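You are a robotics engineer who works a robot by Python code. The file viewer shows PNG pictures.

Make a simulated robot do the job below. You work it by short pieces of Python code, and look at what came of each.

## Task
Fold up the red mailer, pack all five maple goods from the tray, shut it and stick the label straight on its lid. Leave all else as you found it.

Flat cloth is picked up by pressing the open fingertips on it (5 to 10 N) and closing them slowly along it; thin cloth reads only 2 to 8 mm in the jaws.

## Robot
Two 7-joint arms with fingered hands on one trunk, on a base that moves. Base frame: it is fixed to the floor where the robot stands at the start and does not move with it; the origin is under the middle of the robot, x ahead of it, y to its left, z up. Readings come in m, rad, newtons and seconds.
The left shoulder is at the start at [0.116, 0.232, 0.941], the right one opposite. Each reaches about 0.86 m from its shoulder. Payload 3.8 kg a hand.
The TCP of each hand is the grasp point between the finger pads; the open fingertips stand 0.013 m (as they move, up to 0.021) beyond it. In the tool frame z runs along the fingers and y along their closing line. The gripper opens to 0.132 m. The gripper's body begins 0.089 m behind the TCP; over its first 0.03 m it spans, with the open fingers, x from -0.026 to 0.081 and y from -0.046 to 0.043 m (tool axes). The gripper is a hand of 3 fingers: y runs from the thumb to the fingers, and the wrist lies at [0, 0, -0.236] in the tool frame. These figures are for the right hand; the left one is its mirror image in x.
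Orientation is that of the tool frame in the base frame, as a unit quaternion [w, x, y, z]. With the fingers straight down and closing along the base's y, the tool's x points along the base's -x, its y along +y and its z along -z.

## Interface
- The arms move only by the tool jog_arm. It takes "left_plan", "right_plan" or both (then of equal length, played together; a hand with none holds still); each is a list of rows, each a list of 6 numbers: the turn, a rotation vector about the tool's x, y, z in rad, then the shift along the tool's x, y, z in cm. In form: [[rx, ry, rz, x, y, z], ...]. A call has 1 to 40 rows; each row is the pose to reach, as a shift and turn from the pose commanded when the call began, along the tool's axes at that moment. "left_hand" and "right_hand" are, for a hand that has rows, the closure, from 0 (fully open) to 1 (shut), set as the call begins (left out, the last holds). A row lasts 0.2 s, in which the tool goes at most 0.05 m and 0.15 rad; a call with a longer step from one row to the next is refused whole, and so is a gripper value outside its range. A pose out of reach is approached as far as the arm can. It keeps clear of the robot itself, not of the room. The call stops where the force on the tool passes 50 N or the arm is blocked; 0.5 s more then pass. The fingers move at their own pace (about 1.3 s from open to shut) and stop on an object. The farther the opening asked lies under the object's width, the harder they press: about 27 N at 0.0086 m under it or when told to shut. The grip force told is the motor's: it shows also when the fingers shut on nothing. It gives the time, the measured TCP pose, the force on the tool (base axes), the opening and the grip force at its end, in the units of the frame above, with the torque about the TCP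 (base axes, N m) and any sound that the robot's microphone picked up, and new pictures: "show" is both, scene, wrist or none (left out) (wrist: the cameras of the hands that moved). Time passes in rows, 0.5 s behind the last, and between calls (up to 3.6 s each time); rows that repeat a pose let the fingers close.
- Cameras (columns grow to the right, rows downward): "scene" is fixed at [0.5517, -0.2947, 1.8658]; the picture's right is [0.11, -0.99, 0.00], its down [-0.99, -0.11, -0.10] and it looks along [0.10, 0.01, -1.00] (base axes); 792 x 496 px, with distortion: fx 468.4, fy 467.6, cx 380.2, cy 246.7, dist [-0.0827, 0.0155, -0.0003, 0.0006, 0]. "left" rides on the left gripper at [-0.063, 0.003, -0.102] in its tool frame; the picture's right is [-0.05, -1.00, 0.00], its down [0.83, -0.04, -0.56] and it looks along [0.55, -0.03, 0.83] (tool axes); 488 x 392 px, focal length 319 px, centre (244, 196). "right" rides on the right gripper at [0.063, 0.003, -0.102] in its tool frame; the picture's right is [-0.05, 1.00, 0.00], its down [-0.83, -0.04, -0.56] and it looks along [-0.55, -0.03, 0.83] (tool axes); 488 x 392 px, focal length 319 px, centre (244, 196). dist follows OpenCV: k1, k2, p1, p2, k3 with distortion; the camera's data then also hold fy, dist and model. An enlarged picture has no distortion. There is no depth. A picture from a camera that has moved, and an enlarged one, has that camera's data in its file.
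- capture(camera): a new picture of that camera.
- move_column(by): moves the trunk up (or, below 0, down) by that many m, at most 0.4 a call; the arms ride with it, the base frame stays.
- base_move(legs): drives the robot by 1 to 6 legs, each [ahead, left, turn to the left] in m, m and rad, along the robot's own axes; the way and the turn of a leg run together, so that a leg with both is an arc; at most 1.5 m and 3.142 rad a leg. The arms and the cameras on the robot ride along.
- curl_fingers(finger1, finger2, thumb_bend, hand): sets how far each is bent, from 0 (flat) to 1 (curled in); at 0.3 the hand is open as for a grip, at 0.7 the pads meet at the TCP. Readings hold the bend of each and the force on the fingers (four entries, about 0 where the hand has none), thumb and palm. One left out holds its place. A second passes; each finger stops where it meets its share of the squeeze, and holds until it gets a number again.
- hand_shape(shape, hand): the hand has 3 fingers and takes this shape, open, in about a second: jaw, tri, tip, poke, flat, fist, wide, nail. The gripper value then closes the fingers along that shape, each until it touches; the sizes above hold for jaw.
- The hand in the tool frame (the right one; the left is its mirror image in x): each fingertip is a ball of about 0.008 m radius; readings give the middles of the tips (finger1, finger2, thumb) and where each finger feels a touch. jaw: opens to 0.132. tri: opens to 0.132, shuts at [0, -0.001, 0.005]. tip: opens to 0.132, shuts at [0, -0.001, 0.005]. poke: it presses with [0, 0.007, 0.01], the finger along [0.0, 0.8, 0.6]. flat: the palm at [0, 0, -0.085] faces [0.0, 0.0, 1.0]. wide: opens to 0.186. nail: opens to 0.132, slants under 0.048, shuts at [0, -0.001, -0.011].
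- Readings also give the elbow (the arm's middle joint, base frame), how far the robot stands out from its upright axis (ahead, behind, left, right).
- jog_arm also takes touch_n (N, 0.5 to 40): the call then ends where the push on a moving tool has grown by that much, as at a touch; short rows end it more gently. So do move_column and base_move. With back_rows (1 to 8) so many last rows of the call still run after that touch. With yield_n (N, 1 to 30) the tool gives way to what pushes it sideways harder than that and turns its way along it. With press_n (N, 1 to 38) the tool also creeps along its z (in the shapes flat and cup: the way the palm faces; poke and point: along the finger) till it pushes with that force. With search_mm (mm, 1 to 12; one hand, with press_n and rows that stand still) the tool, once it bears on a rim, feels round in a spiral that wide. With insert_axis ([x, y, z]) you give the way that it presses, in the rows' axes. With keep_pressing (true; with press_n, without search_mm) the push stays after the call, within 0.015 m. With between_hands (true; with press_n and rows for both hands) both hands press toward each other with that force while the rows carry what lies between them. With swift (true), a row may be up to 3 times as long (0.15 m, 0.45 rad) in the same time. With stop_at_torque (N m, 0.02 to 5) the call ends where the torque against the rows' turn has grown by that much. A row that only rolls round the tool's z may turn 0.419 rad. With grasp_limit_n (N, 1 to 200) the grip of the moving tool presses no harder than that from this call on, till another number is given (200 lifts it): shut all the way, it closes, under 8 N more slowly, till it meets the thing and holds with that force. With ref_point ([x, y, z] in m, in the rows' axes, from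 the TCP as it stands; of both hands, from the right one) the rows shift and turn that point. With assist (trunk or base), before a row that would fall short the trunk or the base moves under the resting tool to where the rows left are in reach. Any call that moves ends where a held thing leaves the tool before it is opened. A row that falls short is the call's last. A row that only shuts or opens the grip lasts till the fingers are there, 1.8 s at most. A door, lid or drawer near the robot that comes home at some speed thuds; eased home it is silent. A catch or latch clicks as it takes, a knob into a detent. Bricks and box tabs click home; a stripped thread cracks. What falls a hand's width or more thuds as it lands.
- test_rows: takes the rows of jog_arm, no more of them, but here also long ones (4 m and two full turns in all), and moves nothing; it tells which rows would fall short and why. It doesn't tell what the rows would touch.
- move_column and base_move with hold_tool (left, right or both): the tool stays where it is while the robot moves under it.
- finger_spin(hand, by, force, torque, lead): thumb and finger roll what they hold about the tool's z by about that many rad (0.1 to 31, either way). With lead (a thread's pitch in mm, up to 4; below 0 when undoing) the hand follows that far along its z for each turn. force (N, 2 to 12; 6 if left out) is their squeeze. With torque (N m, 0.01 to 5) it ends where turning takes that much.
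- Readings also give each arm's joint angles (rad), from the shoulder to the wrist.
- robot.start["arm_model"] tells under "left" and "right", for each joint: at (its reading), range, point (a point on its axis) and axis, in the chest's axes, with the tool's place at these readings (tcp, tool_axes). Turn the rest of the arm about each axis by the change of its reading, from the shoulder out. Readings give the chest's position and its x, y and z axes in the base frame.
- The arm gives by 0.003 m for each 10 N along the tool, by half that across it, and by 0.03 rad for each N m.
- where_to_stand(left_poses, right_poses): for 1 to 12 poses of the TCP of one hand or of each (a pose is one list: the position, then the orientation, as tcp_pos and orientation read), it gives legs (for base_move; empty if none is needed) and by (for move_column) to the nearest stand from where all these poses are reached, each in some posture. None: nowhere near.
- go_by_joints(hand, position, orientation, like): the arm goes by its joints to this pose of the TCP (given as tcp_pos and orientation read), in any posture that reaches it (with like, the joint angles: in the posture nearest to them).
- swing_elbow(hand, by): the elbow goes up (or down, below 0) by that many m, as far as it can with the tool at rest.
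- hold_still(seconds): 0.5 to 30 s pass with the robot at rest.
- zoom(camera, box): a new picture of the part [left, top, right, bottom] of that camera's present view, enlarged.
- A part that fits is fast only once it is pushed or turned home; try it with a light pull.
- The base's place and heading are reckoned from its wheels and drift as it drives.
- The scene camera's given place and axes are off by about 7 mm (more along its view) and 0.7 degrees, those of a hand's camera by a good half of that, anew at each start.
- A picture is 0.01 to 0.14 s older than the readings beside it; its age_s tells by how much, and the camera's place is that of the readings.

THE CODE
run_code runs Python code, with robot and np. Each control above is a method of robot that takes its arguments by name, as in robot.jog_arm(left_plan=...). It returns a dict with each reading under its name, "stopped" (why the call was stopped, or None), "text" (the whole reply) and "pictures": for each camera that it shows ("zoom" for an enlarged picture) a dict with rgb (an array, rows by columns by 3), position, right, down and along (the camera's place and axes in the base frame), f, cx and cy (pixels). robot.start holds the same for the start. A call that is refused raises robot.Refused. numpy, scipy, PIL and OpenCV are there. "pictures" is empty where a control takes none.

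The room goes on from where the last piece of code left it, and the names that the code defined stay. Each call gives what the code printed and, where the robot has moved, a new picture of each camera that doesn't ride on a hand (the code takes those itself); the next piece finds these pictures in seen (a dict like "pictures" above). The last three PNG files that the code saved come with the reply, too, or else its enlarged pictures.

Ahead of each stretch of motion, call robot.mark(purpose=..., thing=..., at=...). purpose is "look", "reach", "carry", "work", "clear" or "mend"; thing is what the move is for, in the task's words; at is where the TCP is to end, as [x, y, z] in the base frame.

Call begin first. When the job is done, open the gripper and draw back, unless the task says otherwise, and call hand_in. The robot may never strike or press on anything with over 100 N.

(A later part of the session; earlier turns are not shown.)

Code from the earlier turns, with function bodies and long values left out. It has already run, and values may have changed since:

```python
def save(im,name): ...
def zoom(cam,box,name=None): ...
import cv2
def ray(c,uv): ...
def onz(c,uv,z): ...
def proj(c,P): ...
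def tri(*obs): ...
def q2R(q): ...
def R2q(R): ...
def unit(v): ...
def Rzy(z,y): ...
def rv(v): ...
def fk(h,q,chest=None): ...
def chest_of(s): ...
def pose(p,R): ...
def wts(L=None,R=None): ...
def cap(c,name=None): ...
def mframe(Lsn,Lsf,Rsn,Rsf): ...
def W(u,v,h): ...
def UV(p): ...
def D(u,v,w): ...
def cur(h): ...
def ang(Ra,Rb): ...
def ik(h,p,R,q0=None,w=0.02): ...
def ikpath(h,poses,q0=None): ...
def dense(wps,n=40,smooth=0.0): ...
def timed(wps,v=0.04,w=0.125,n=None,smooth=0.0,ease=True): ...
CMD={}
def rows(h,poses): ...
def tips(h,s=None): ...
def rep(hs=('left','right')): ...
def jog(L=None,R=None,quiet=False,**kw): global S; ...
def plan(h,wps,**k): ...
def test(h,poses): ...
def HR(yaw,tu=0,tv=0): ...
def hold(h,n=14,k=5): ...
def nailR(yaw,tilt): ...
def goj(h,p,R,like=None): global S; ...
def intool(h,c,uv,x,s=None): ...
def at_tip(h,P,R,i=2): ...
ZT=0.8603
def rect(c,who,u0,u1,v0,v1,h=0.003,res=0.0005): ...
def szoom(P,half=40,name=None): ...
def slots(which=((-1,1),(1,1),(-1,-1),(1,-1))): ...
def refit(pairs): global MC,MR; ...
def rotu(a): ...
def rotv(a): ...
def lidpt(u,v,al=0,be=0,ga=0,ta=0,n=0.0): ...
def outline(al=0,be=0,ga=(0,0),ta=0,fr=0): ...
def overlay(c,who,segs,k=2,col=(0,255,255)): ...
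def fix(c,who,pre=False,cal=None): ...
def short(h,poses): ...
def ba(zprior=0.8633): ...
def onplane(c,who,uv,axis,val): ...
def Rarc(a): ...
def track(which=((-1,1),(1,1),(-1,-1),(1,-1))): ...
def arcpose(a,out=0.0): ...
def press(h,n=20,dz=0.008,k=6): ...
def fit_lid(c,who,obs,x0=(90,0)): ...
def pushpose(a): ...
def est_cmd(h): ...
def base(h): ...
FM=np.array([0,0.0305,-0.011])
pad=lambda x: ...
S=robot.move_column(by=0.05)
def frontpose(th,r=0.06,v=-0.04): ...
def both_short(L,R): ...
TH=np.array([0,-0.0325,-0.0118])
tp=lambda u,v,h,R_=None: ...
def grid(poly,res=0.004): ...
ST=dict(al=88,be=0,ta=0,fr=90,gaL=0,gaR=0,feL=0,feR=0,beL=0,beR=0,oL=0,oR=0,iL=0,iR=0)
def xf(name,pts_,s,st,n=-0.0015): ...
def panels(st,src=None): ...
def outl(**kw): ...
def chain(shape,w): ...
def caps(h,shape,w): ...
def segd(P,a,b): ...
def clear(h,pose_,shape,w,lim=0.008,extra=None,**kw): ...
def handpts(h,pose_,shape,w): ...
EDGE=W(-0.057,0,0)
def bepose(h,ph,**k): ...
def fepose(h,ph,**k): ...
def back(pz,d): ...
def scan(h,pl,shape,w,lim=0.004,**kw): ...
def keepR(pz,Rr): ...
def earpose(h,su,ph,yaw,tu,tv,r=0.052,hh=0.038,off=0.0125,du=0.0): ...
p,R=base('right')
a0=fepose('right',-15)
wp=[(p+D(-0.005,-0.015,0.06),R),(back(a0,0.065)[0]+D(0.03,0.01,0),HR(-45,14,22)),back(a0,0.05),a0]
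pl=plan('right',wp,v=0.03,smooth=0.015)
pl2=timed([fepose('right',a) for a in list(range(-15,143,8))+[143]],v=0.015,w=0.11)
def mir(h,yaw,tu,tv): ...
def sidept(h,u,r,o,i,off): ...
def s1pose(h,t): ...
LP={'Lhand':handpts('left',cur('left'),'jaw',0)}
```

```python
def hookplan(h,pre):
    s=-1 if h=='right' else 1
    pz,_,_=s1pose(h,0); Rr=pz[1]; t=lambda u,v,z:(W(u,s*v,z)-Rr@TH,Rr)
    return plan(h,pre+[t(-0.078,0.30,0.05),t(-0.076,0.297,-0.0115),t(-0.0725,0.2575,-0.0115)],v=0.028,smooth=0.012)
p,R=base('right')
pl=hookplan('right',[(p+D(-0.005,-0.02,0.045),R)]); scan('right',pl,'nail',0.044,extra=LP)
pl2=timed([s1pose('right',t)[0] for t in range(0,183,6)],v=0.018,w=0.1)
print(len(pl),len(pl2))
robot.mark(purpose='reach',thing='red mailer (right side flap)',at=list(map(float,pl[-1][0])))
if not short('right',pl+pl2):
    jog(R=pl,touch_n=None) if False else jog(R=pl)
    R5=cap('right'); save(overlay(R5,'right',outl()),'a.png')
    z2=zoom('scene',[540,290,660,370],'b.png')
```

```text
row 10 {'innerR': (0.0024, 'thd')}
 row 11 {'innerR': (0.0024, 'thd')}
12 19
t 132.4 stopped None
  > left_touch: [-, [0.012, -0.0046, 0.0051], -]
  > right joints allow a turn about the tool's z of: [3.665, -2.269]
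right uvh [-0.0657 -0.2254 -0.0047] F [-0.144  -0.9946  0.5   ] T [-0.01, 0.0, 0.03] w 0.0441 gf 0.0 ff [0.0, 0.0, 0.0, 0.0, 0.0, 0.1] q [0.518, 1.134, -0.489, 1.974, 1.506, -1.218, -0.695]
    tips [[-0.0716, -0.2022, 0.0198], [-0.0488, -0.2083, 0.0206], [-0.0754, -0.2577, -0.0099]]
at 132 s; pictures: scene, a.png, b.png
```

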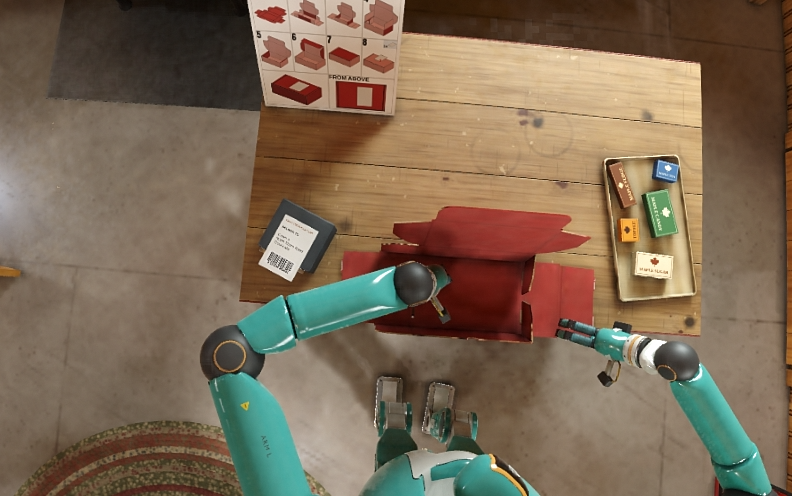

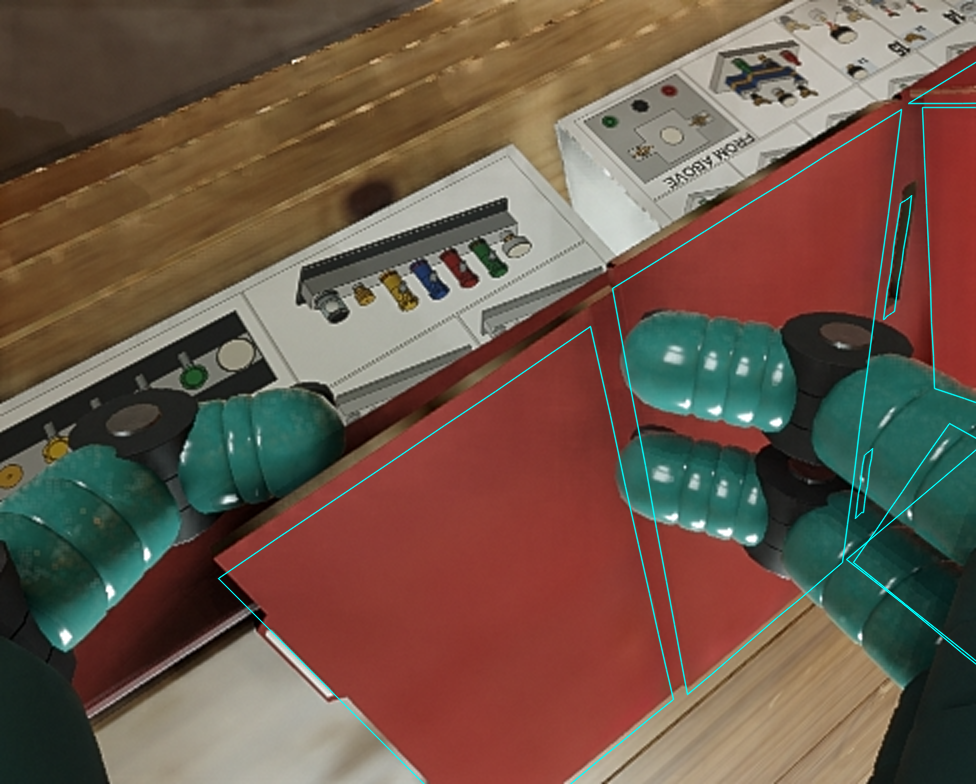

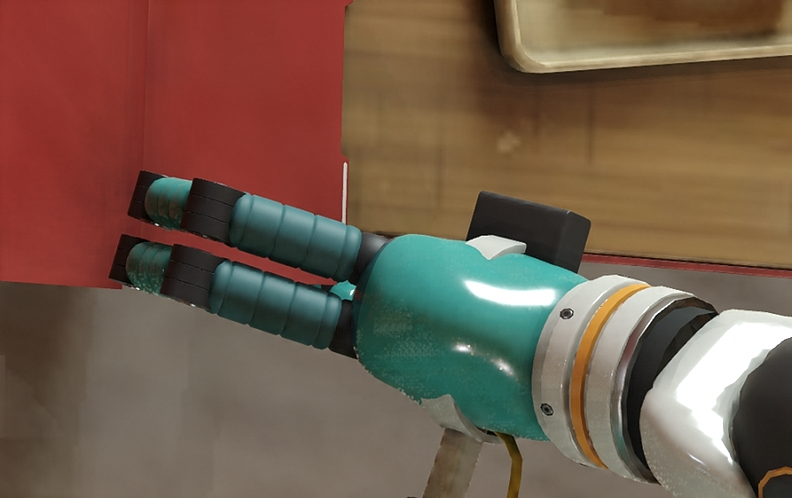

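```python
pl2=plan('right',[s1pose('right',t)[0] for t in (0,3,6,12)],v=0.007,ease=False)+timed([s1pose('right',t)[0] for t in range(12,183,6)],v=0.018,w=0.1)
robot.mark(purpose='work',thing='red mailer (fold up the right side wall)',at=list(map(float,pl2[-1][0])))
k=4+8
jog(R=pl2+[pl2[-1]]*2)
R5=cap('right'); save(overlay(R5,'right',outl(oR=90,iR=90)),'a.png')
z2=zoom('scene',[430,220,610,360]); save(overlay(z2,'scene',outl(oR=90,iR=90),k=1),'b.png')
```

```text
t 137.3 stopped None
  > left_mean force: [0.48, -0.58, 18.89]
  > left_touch: [-, [0.0124, -0.0049, 0.005], -]
  > right_mean force: [-0.91, -0.39, 1.45]
  > right_touch: [-, -, [0.0053, -0.0246, -0.0018]]
  > right joints allow a turn about the tool's z of: [3.316, -2.793]
right uvh [-0.0249 -0.0297  0.0876] F [-0.2997  0.0132  1.7   ] T [-0.03, -0.01, -0.02] w 0.0434 gf 0.0 ff [0.1, 0.0, 0.0, 0.0, 1.6, 0.1] q [1.314, 0.609, -0.937, 1.84, 1.276, -1.723, -0.251]
    tips [[-0.038, -0.0004, 0.0997], [-0.0146, -0.0002, 0.1031], [-0.0263, -0.0624, 0.0957]]
at 138 s; pictures: scene, a.png, b.png
```

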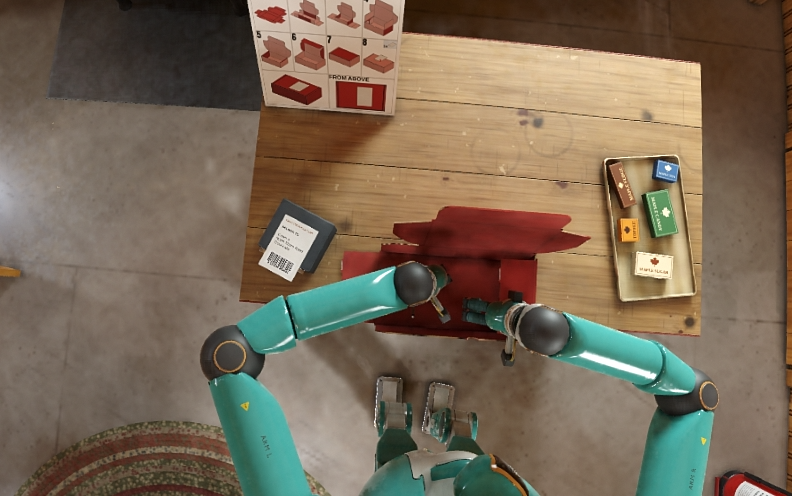

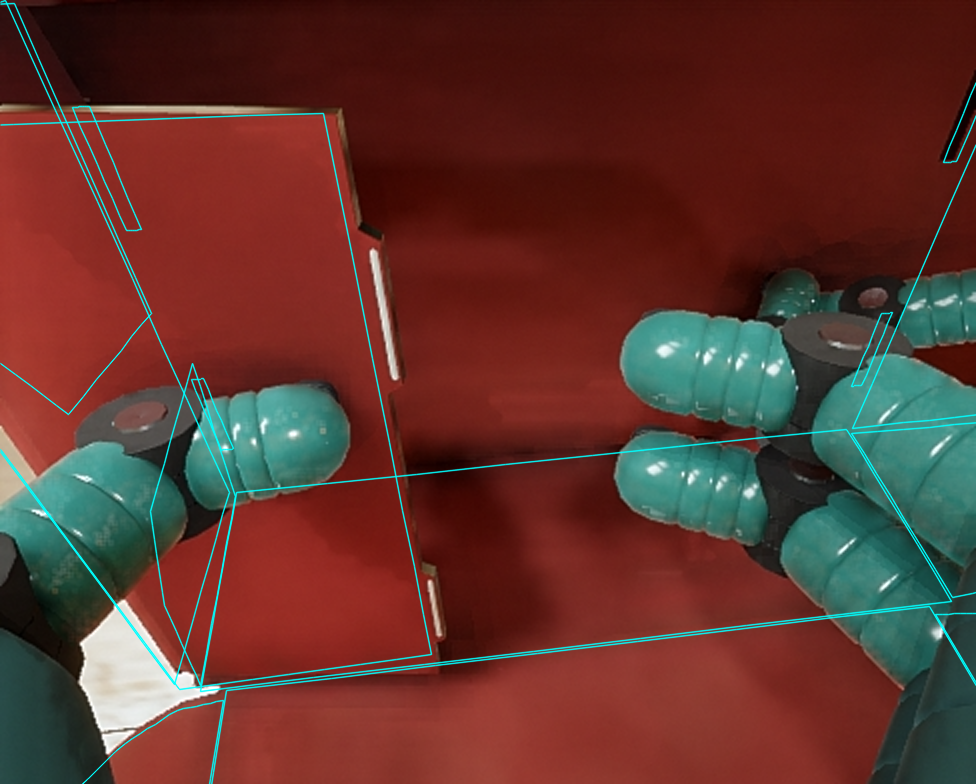

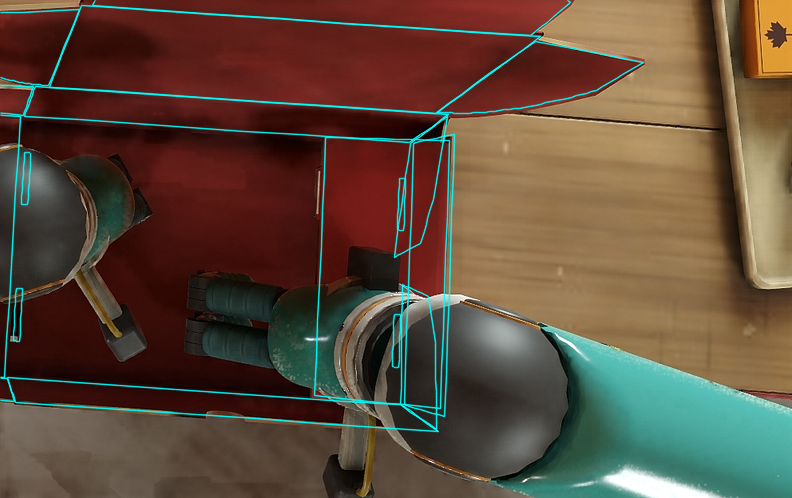

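```python
def fp(h,w,z,tv,u=-0.003,tu=4,ref=None):
    s=-1 if h=='right' else 1; Rr=mir(h,0,tu,tv); return (W(u,s*w,z)-Rr@(FM if ref is None else ref),Rr)
def release(h): return [s1pose(h,160)[0],fp(h,0.10,0.142,14,u=-0.02,ref=TH),fp(h,0.16,0.145,22,u=-0.015,ref=TH),fp(h,0.155,0.172,28),fp(h,0.195,0.165,30),fp(h,0.20,0.125,30)]
pl=plan('right',release('right'),v=0.03,smooth=0.012)
print(len(pl),short('right',pl))
for (w,z,tv,o,i) in ((0.20,0.125,30,52,48),(0.165,0.125,30,62,48),(0.13,0.127,28,82,50),(0.10,0.122,22,90,55),(0.08,0.108,14,90,70),(0.0715,0.092,6,90,90),(0.0715,0.07,0,90,115),(0.0715,0.05,-6,90,133),(0.0715,0.038,-8,90,143)):
    pz=fp('right',w,z,tv); print(w,z,'thumb',UV(pz[0]+pz[1]@TH),clear('right',pz,'nail',0.044,lim=0.012,extra=LP,oR=o,iR=i))
robot.mark(purpose='reach',thing='red mailer (fingers behind the right inner wall)',at=list(map(float,pl[-1][0])))
jog(R=pl[:-2]) if False else None
```

```text
10 False
0.2 0.125 thumb [-0.002  -0.255   0.0942] {}
0.165 0.125 thumb [-0.002  -0.22    0.0942] {'innerR': (0.0043, 'f1m')}
0.13 0.127 thumb [-0.0021 -0.186   0.0982] {}
0.1 0.122 thumb [-0.0023 -0.1587  0.0992] {'innerR': (0.0087, 'f1d')}
0.08 0.108 thumb [-0.0025 -0.1413  0.0936] {'innerR': (-0.0011, 'f1d'), 'outerR': (0.0118, 'thd')}
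0.0715 0.092 thumb [-0.0028 -0.1342  0.0862] {'innerR': (-0.0015, 'f1d'), 'outerR': (0.0015, 'thd')}
0.0715 0.07 thumb [-0.0031 -0.1345  0.0708] {'innerR': (-0.0019, 'f1d'), 'feR': (0.0094, 'thd'), 'outerR': (-0.0019, 'thd')}
0.0715 0.05 thumb [-0.0033 -0.1341  0.0574] {'innerR': (-0.0021, 'f1d'), 'feR': (0.0079, 'thd'), 'outerR': (-0.0022, 'thd')}
0.0715 0.038 thumb [-0.0034 -0.1338  0.0475] {'innerR': (-0.0002, 'f1d'), 'feR': (0.0071, 'thd'), 'outerR': (-0.0026, 'thd')}
at 138 s; pictures: scene
```

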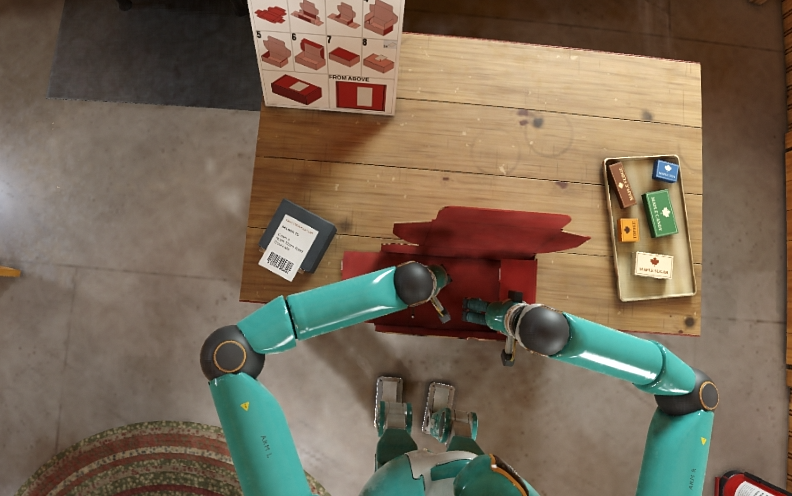

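```python
pl=plan('right',release('right')[:-1],v=0.028,smooth=0.012)
jog(R=pl)
R5=cap('right'); z2=zoom('scene',[450,220,630,360])
save(overlay(R5,'right',outl(oR=55,iR=45)),'a.png'); save(overlay(z2,'scene',outl(oR=55,iR=45),k=1),'b.png')
```

```text
t 139.7 stopped None
  > left_touch: [-, [0.0118, -0.005, 0.0052], -]
  > right joints allow a turn about the tool's z of: [3.84, -2.094]
right uvh [-0.0038 -0.2157  0.1423] F [-0.0264 -0.5994  0.    ] T [0.01, 0.01, -0.01] w 0.0435 gf 0.1 ff [0.0, 0.1, 0.1, 0.0, 0.0, 0.0] q [0.929, 1.084, -0.438, 1.768, 1.716, -1.562, -0.864]
    tips [[-0.0168, -0.1944, 0.1657], [0.0066, -0.1949, 0.1682], [-0.0036, -0.2496, 0.137]]
at 140 s; pictures: scene, a.png, b.png
```

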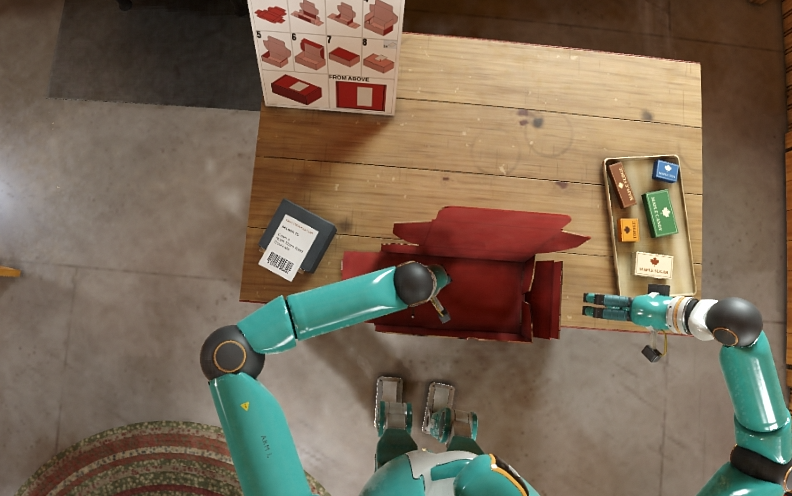

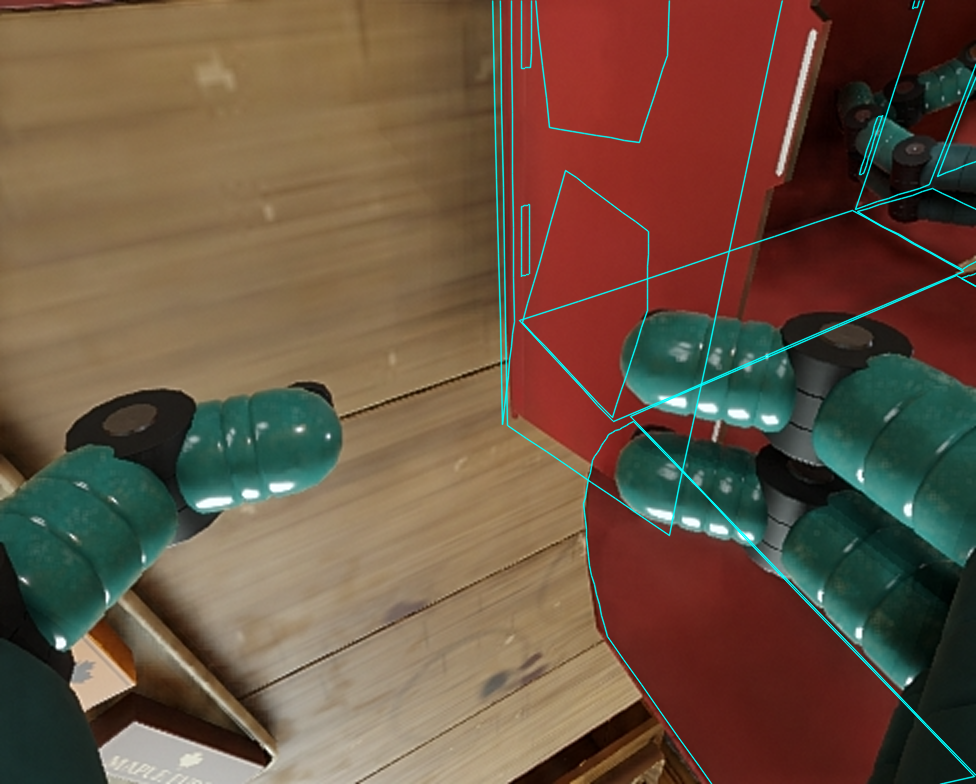

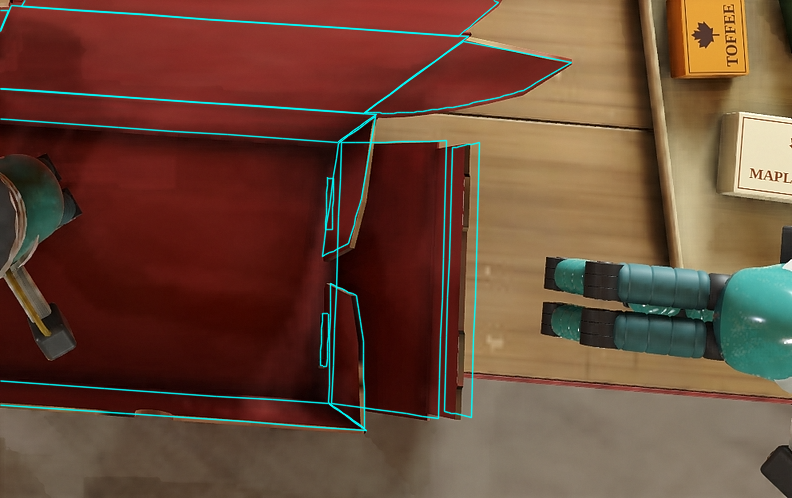

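```python
def roll(h): return [fp(h,0.188,0.135,30),fp(h,0.165,0.124,30),fp(h,0.13,0.125,28),fp(h,0.10,0.120,22),fp(h,0.08,0.107,14),fp(h,0.0715,0.092,6),fp(h,0.0715,0.07,0),fp(h,0.0715,0.05,-6),fp(h,0.072,0.039,-8)]
pl=plan('right',roll('right'),v=0.014,w=0.09,smooth=0.008); print(len(pl))
robot.mark(purpose='work',thing='red mailer (roll the right inner wall down)',at=list(map(float,pl[-1][0])))
if not short('right',pl):
    jog(R=pl+[pl[-1]]*2)
    R5=cap('right'); z2=zoom('scene',[430,220,610,360]); L3=cap('left')
    save(overlay(R5,'right',outl(oR=90,iR=140)),'a.png'); save(overlay(z2,'scene',outl(oR=90,iR=140),k=1),'b.png')
```

```text
16
t 143.8 stopped None
  > left_mean force: [0.26, -0.15, 19.44]
  > left_touch: [-, [0.0113, -0.0049, 0.0055], -]
  > right_mean force: [0.13, 0.98, 2.1]
  > right_touch: [[0.0156, 0.0251, -0.0031], [-0.0078, 0.024, -0.0032], [-0.0002, -0.0241, -0.0131]]
  > right joints allow a turn about the tool's z of: [3.491, -2.618]
right uvh [-0.0033 -0.1051  0.0329] F [-0.0603  0.9035  1.2   ] T [0.06, 0.0, 0.0] w 0.0422 gf 2.1 ff [1.6, 1.4, 0.0, 0.1, 2.9, 0.1] q [1.309, 0.66, -1.087, 1.737, 1.21, -1.768, -0.363]
    tips [[-0.0159, -0.0737, 0.0381], [0.0078, -0.0756, 0.0399], [-0.0052, -0.1331, 0.0489]]
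at 144 s; pictures: scene, a.png, b.png
```

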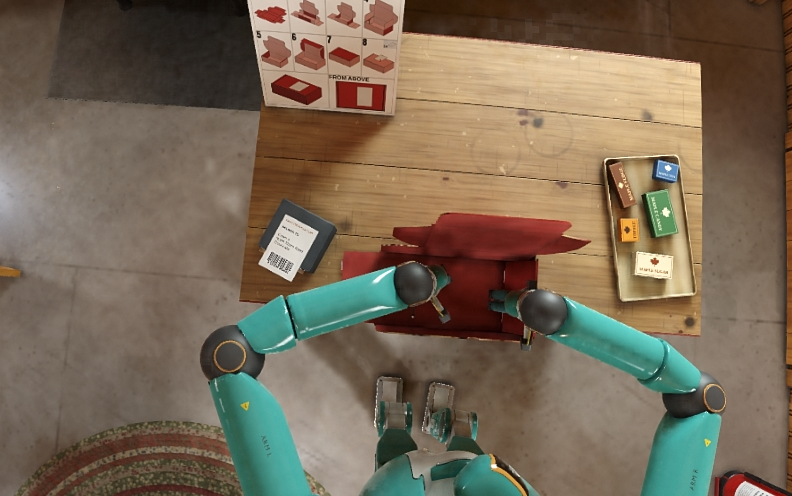

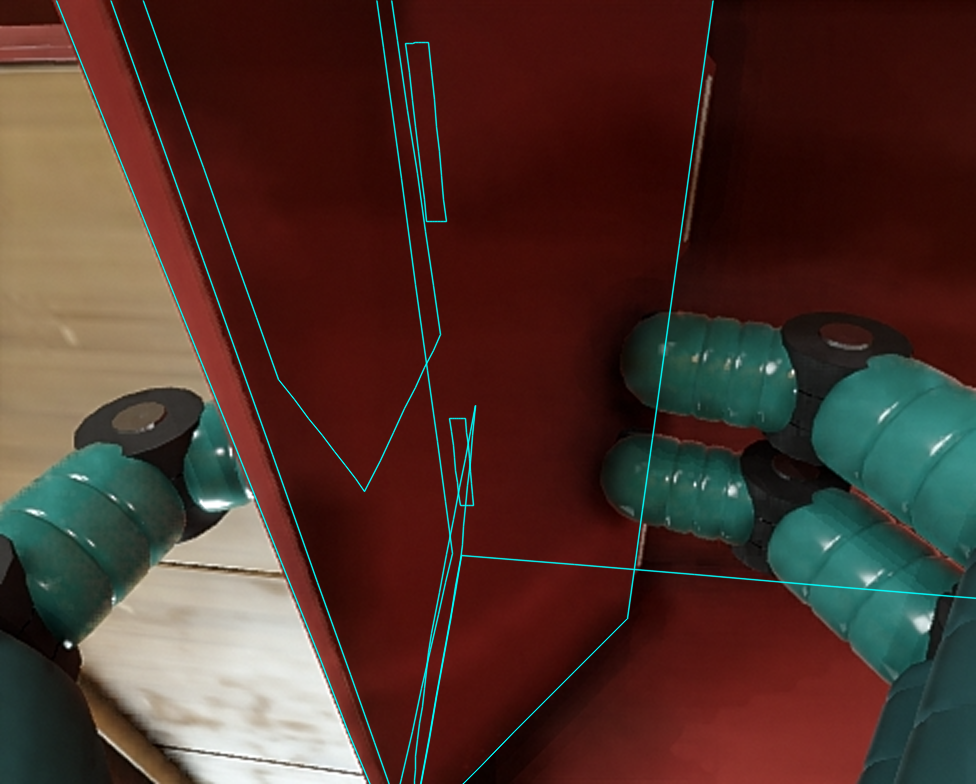

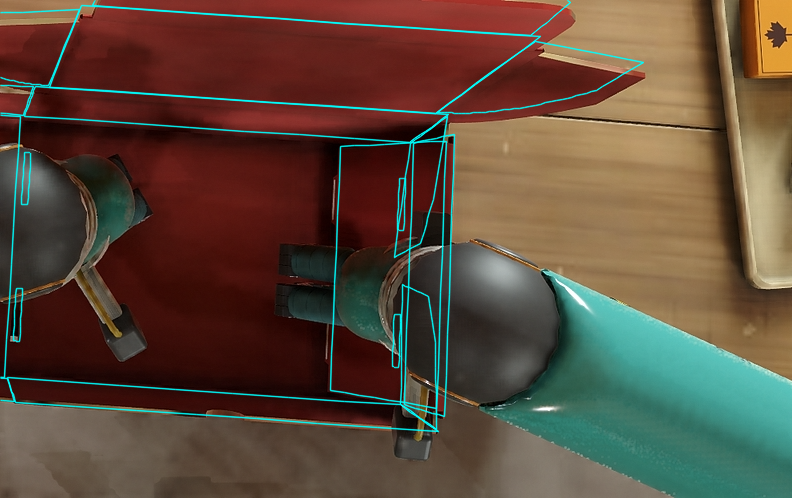

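```python
def pinchpose(h,op,z,tv=-10,wt=0.1345):
    s=-1 if h=='right' else 1; Rr=mir(h,0,4,tv); t=op/2+0.0085
    pth=W(-0.004,s*wt,0); pz=pth-Rr@np.array([0,-t,-0.0115]); fz=(pz+Rr@np.array([0,t,-0.011]))[2]
    return (pz+[0,0,ZT+z-fz],Rr)
def pinch_steps(h,steps=((0.028,0.031),(0.015,0.026))):
    for op,z in steps:
        pl=plan(h,[pinchpose(h,op,z)],v=0.008,ease=False)
        jog(**{h[0].upper():pl,h+'_hand':1-op/0.132})
pinch_steps('right')
R5=cap('right'); z2=zoom('scene',[430,220,610,360])
save(overlay(R5,'right',outl(oR=90,iR=175,al=84)),'a.png'); save(z2['rgb'],'b.png')
```

```text
t 144.7 stopped None
  > left_touch: [-, [0.0131, -0.0048, 0.0048], -]
  > right_touch: [[0.0161, 0.0228, -0.0029], [-0.0076, 0.0212, -0.0045], [-0.0008, -0.0198, -0.0146]]
  > right joints allow a turn about the tool's z of: [3.491, -2.618]
right uvh [-0.0038 -0.1124  0.027 ] F [-1.8997  4.5881  5.3   ] T [0.1, 0.03, -0.02] w 0.0381 gf 8.1 ff [4.6, 3.7, 0.0, 0.0, 3.5, 0.0] q [1.307, 0.66, -1.107, 1.731, 1.19, -1.775, -0.365]
    tips [[-0.0163, -0.0831, 0.0332], [0.0075, -0.0843, 0.0351], [-0.0045, -0.1358, 0.0433]]
t 146.0 stopped stopped in row 2 (right hand): the held thing left the tool; the commanded pose is now the measured one
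  > left_touch: [-, [0.0122, -0.005, 0.0045], -]
  > right_touch: [[0.0161, 0.0213, -0.0034], [-0.007, 0.0206, -0.0041], -]
  > right joints allow a turn about the tool's z of: [3.491, -2.618]
  > stopped in row 2 (right hand): the held thing left the tool; the commanded pose is now the measured one
right uvh [-0.005  -0.1139  0.0258] F [-0.2807  2.715   2.8   ] T [0.06, -0.01, 0.02] w 0.0365 gf 5.0 ff [2.1, 1.9, 0.0, 0.1, 0.0, 0.0] q [1.297, 0.672, -1.101, 1.742, 1.187, -1.761, -0.374]
    tips [[-0.0178, -0.0868, 0.0324], [0.0069, -0.0869, 0.0346], [-0.0056, -0.1375, 0.0418]]
at 146 s; pictures: scene, a.png, b.png
```

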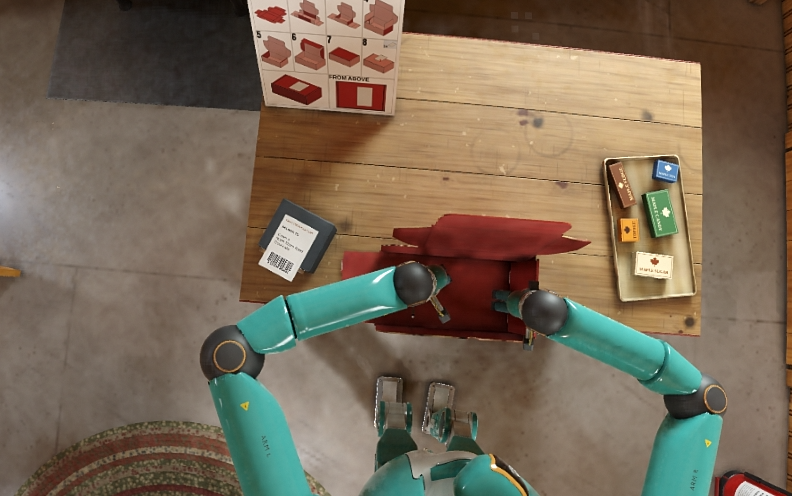

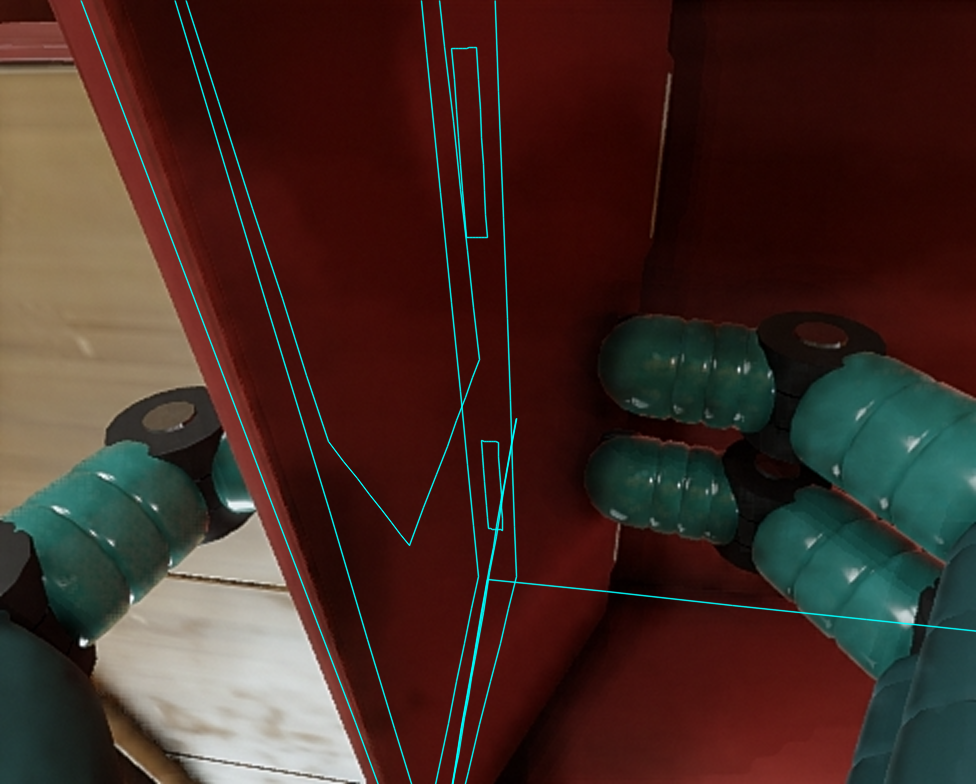

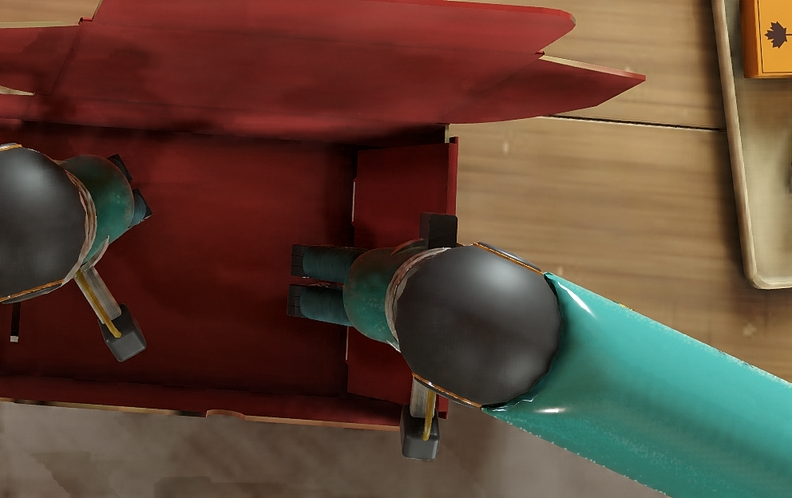

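```python
pl=plan('right',[pinchpose('right',0.012,0.027)],v=0.0008,ease=False); print(len(pl))
jog(R=pl+[pl[-1]]*2,right_hand=1.0)
R5=cap('right'); z2=zoom('scene',[430,220,610,360])
save(overlay(R5,'right',outl(oR=90,iR=180,al=84)),'a.png'); save(z2['rgb'],'b.png')
```

```text
13
t 148.9 stopped stopped in row 7 (right hand): the held thing left the tool; the commanded pose is now the measured one
  > left_touch: [-, [0.0129, -0.0057, 0.0041], -]
  > right_touch: [[0.0162, 0.0207, -0.003], [-0.0075, 0.0186, -0.0024], -]
  > right joints allow a turn about the tool's z of: [3.491, -2.618]
  > stopped in row 7 (right hand): the held thing left the tool; the commanded pose is now the measured one
right uvh [-0.0039 -0.1147  0.0234] F [-0.4673  3.0235  1.6   ] T [0.01, 0.05, -0.02] w 0.0345 gf 5.5 ff [1.3, 2.0, 0.0, 0.1, 0.2, 0.0] q [1.297, 0.67, -1.103, 1.735, 1.187, -1.761, -0.375]
    tips [[-0.0175, -0.0891, 0.0288], [0.007, -0.0894, 0.0313], [-0.0048, -0.137, 0.0407]]
at 149 s; pictures: scene, a.png, b.png
```

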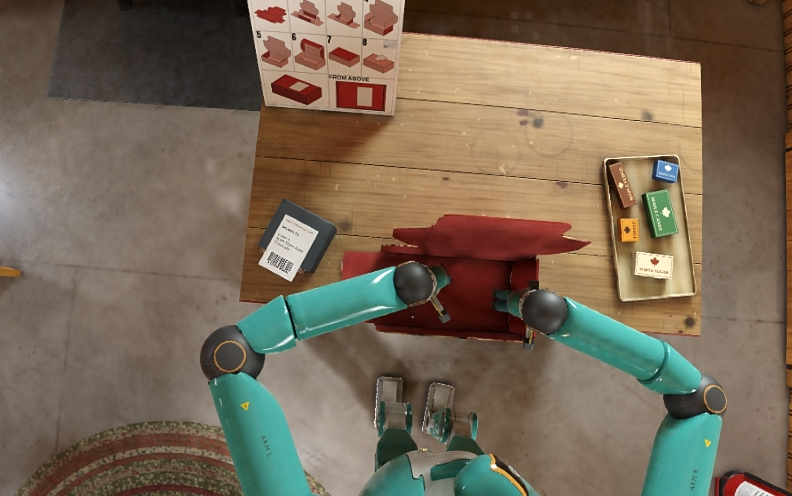

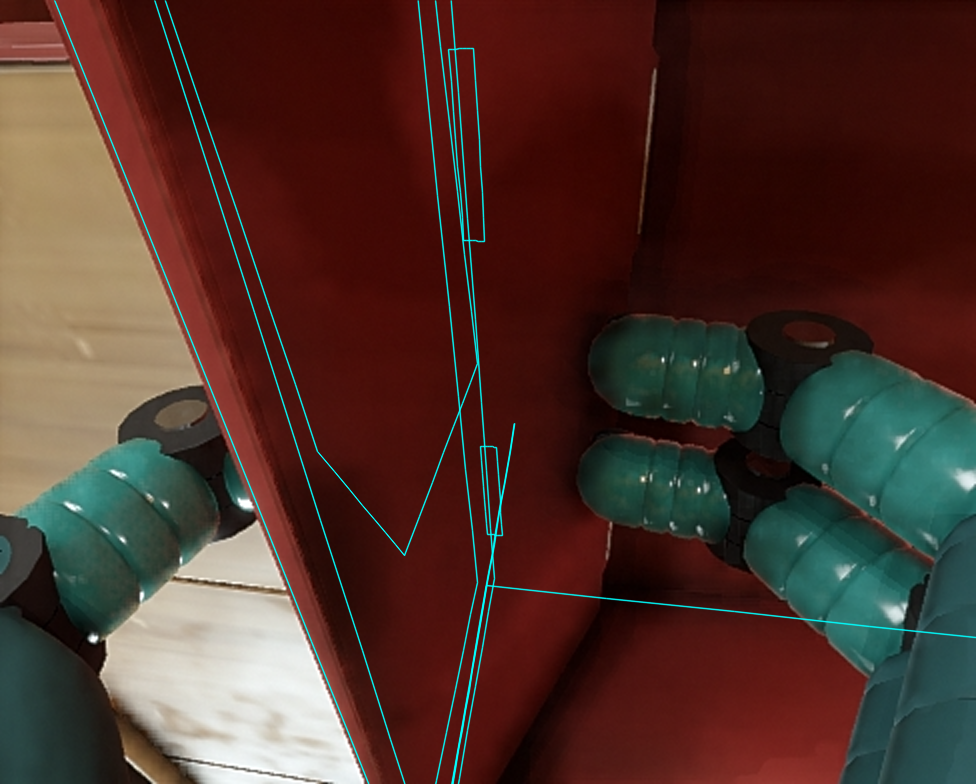

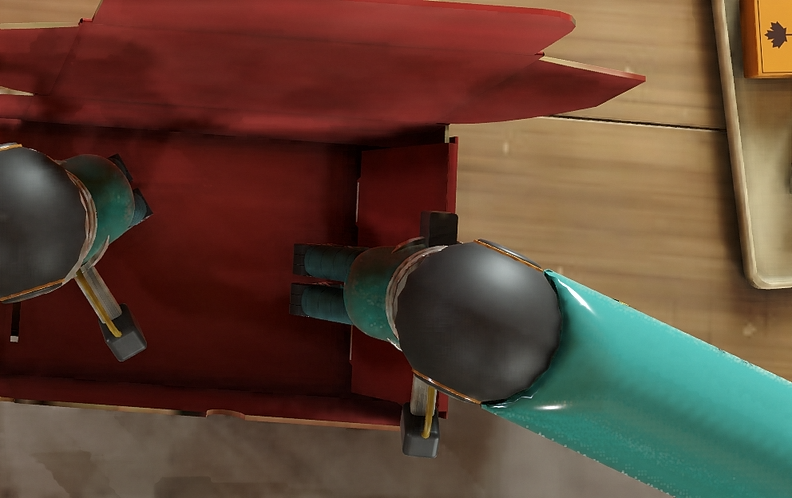

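```python
S=robot.jog_arm(right_plan=[[0,0,0,0,0,0]]*8,right_hand=1.0,grasp_limit_n=200); CMD.pop('right',None); rep(('right',))
R5=cap('right'); z2=zoom('scene',[430,220,610,360])
save(overlay(R5,'right',outl(oR=90,iR=180,al=84)),'a.png'); save(z2['rgb'],'b.png')
```

```text
t 151.0 stopped None
  > left_mean force: [-0.95, -0.3, 21.35]
  > left_touch: [-, [0.0118, -0.0043, 0.0037], -]
  > right_mean force: [-0.18, 1.92, 0.85]
  > right_touch: [[0.0158, 0.0149, -0.0031], [-0.0071, 0.014, -0.0035], [0.0002, -0.0137, -0.0133]]
  > right joints allow a turn about the tool's z of: [3.491, -2.618]
right uvh [-0.0045 -0.116   0.0246] F [-0.1998  0.0088  0.6   ] T [0.15, 0.03, -0.04] w 0.0247 gf 18.7 ff [5.0, 5.8, 0.0, 0.1, 11.8, 0.1] q [1.293, 0.674, -1.103, 1.735, 1.187, -1.761, -0.377]
    tips [[-0.017, -0.0945, 0.0301], [0.0065, -0.0949, 0.0343], [-0.0056, -0.1329, 0.0409]]
at 151 s; pictures: scene, a.png, b.png
```

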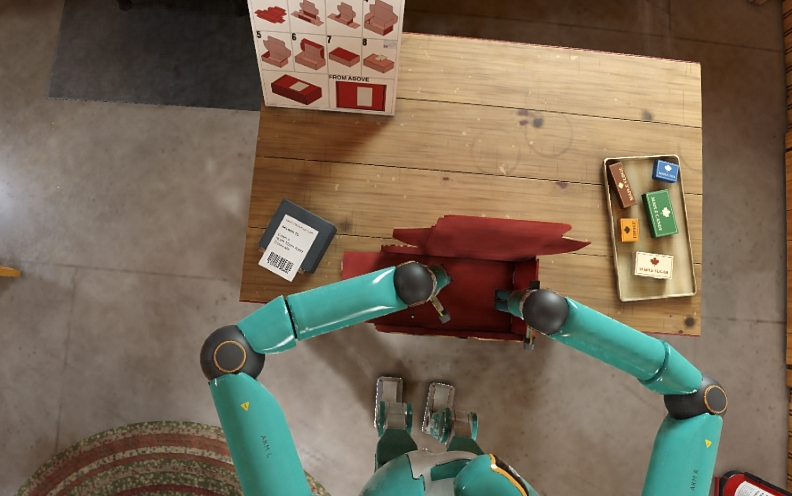

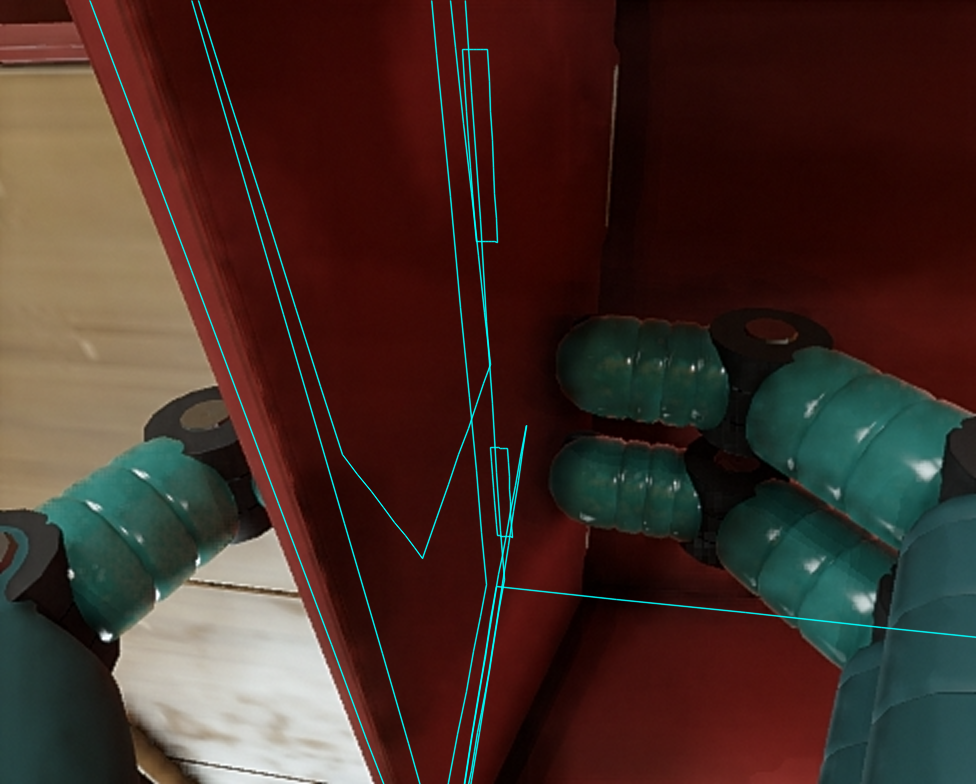

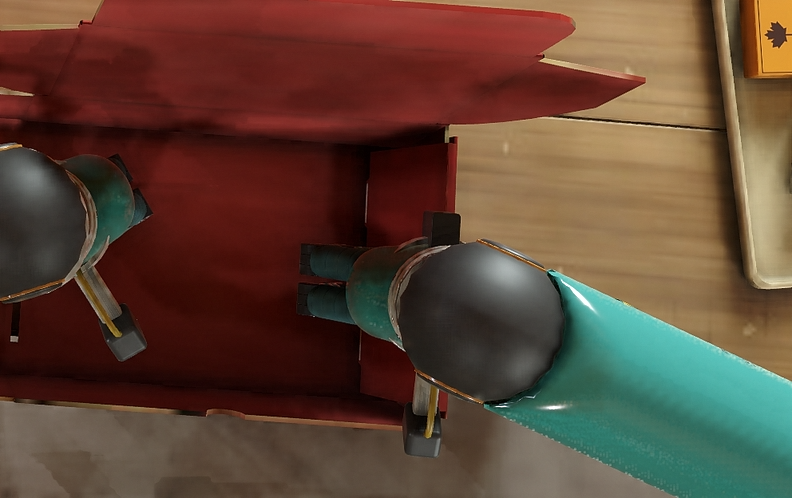

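```python
S=robot.hold_still(seconds=1.5); rep(('right',))
R5=cap('right'); z2=zoom('scene',[490,235,570,345])
save(cv2.convertScaleAbs(cv2.resize(R5['rgb'],None,fx=2,fy=2),alpha=2.0),'a.png'); save(cv2.convertScaleAbs(z2['rgb'],alpha=1.7),'b.png')
```

```text
t 152.5 stopped None
  > left_mean force: [-0.97, 0.25, 21.58]
  > left_touch: [-, [0.0123, -0.0061, 0.0036], -]
  > right_mean force: [-0.18, -1.66, 1.56]
  > right_touch: [[0.0166, 0.0126, -0.0045], [-0.007, 0.0121, -0.0033], [0.0001, -0.0125, -0.014]]
right uvh [-0.0045 -0.1164  0.0248] F [-0.1189 -2.6974  2.2   ] T [0.23, 0.0, -0.05] w 0.0211 gf 27.1 ff [8.1, 9.5, 0.0, 0.0, 21.6, 0.0] q [1.292, 0.675, -1.1, 1.737, 1.189, -1.758, -0.377]
    tips [[-0.0175, -0.0973, 0.0312], [0.007, -0.0982, 0.0337], [-0.0059, -0.1335, 0.0398]]
at 153 s; pictures: scene, a.png, b.png
```

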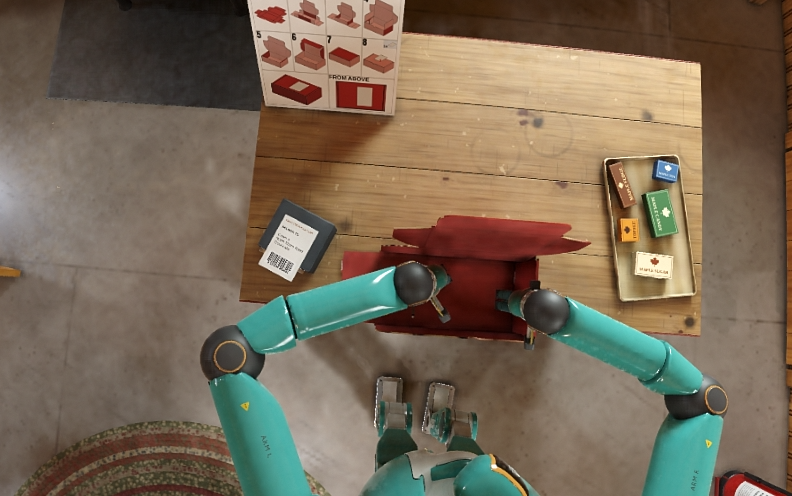

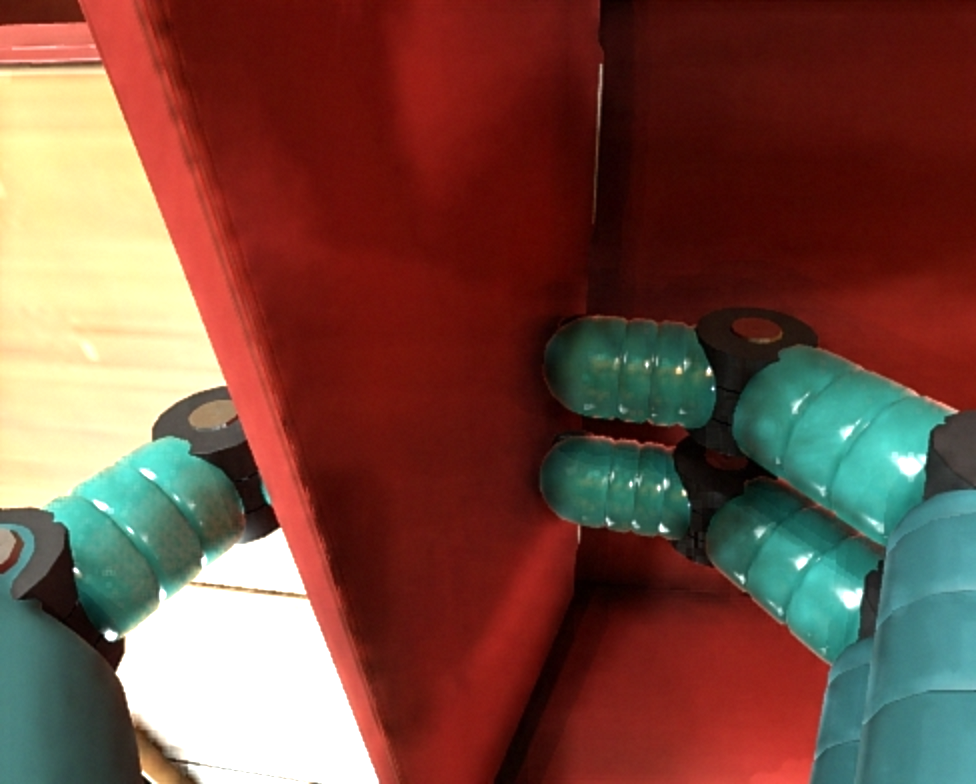

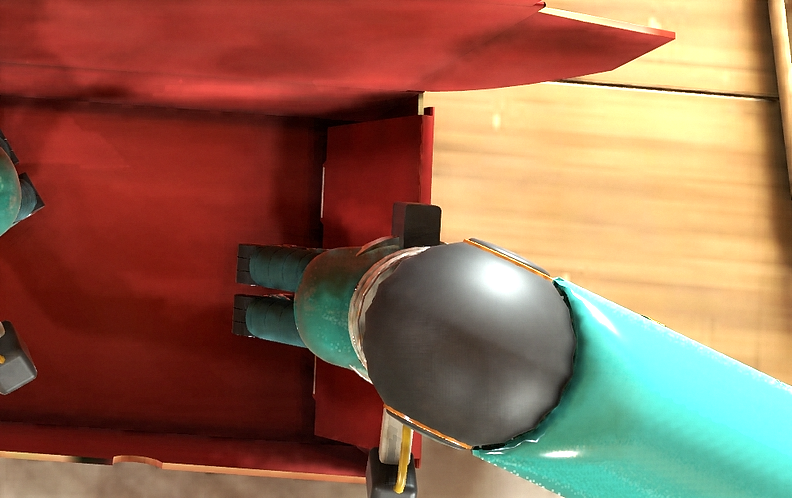

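```python
b=fix(R5,'right'); zs=fix(z2,'scene')
def T2(a,c,k=2): P,e=tri((b,((a[0]+0.5)/k-0.5,(a[1]+0.5)/k-0.5)),(zs,c)); return UV(P).round(4),e
print('far bottom corner',T2((574,590),(328,127)))
for uv in ((600,65),(594,222)): print('near tab',[onplane(R5,'right',(uv[0]/2,uv[1]/2),2,hh).round(4) for hh in (0.003,0.006,0.009)])
for uv in ((323,168),(321,216),(315,360),(314,395)): print('scene tabs',[onplane(z2,'scene',uv,2,hh).round(4) for hh in (0.003,0.009)])
for uv in ((424,116),(433,108),(420,93)): print('scene top',onplane(z2,'scene',uv,2,0.078).round(4))
for uv in ((95,0),(165,0),(380,784)): print('spine',onplane(R5,'right',(uv[0]/2,uv[1]/2),2,0.079).round(4))
za=zoom('right',[255,0,345,130]); zb=zoom('right',[215,250,345,392])
save(cv2.convertScaleAbs(np.hstack([za['rgb'],zb['rgb']]),alpha=2.6),'a.png')
zc=zoom('scene',[512,243,552,273]); save(cv2.convertScaleAbs(zc['rgb'],alpha=1.8),'b.png')
L3=cap('left'); save(cv2.convertScaleAbs(L3['rgb'],alpha=1.8),'c.png')
```

```text
far bottom corner (array([ 0.0725, -0.0978,  0.0072]), [0.0003, 0.0003])
near tab [array([-0.0554, -0.0978,  0.003 ]), array([-0.056 , -0.0977,  0.006 ]), array([-0.0566, -0.0977,  0.009 ])]
near tab [array([-0.0302, -0.0975,  0.003 ]), array([-0.0314, -0.0975,  0.006 ]), array([-0.0327, -0.0975,  0.009 ])]
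scene tabs [array([ 0.0528, -0.0971,  0.003 ]), array([ 0.0524, -0.0954,  0.009 ])]
scene tabs [array([ 0.0295, -0.0971,  0.003 ]), array([ 0.0293, -0.0953,  0.009 ])]
scene tabs [array([-0.0396, -0.0969,  0.003 ]), array([-0.0394, -0.0952,  0.009 ])]
scene tabs [array([-0.0562, -0.0971,  0.003 ]), array([-0.056 , -0.0954,  0.009 ])]
scene top [ 0.0744 -0.1199  0.078 ]
scene top [ 0.0783 -0.1238  0.078 ]
scene top [ 0.0847 -0.1177  0.078 ]
spine [-0.0737 -0.1217  0.079 ]
spine [-0.0735 -0.118   0.079 ]
spine [ 0.0197 -0.1226  0.079 ]
at 153 s; pictures: a.png, b.png, c.png
```

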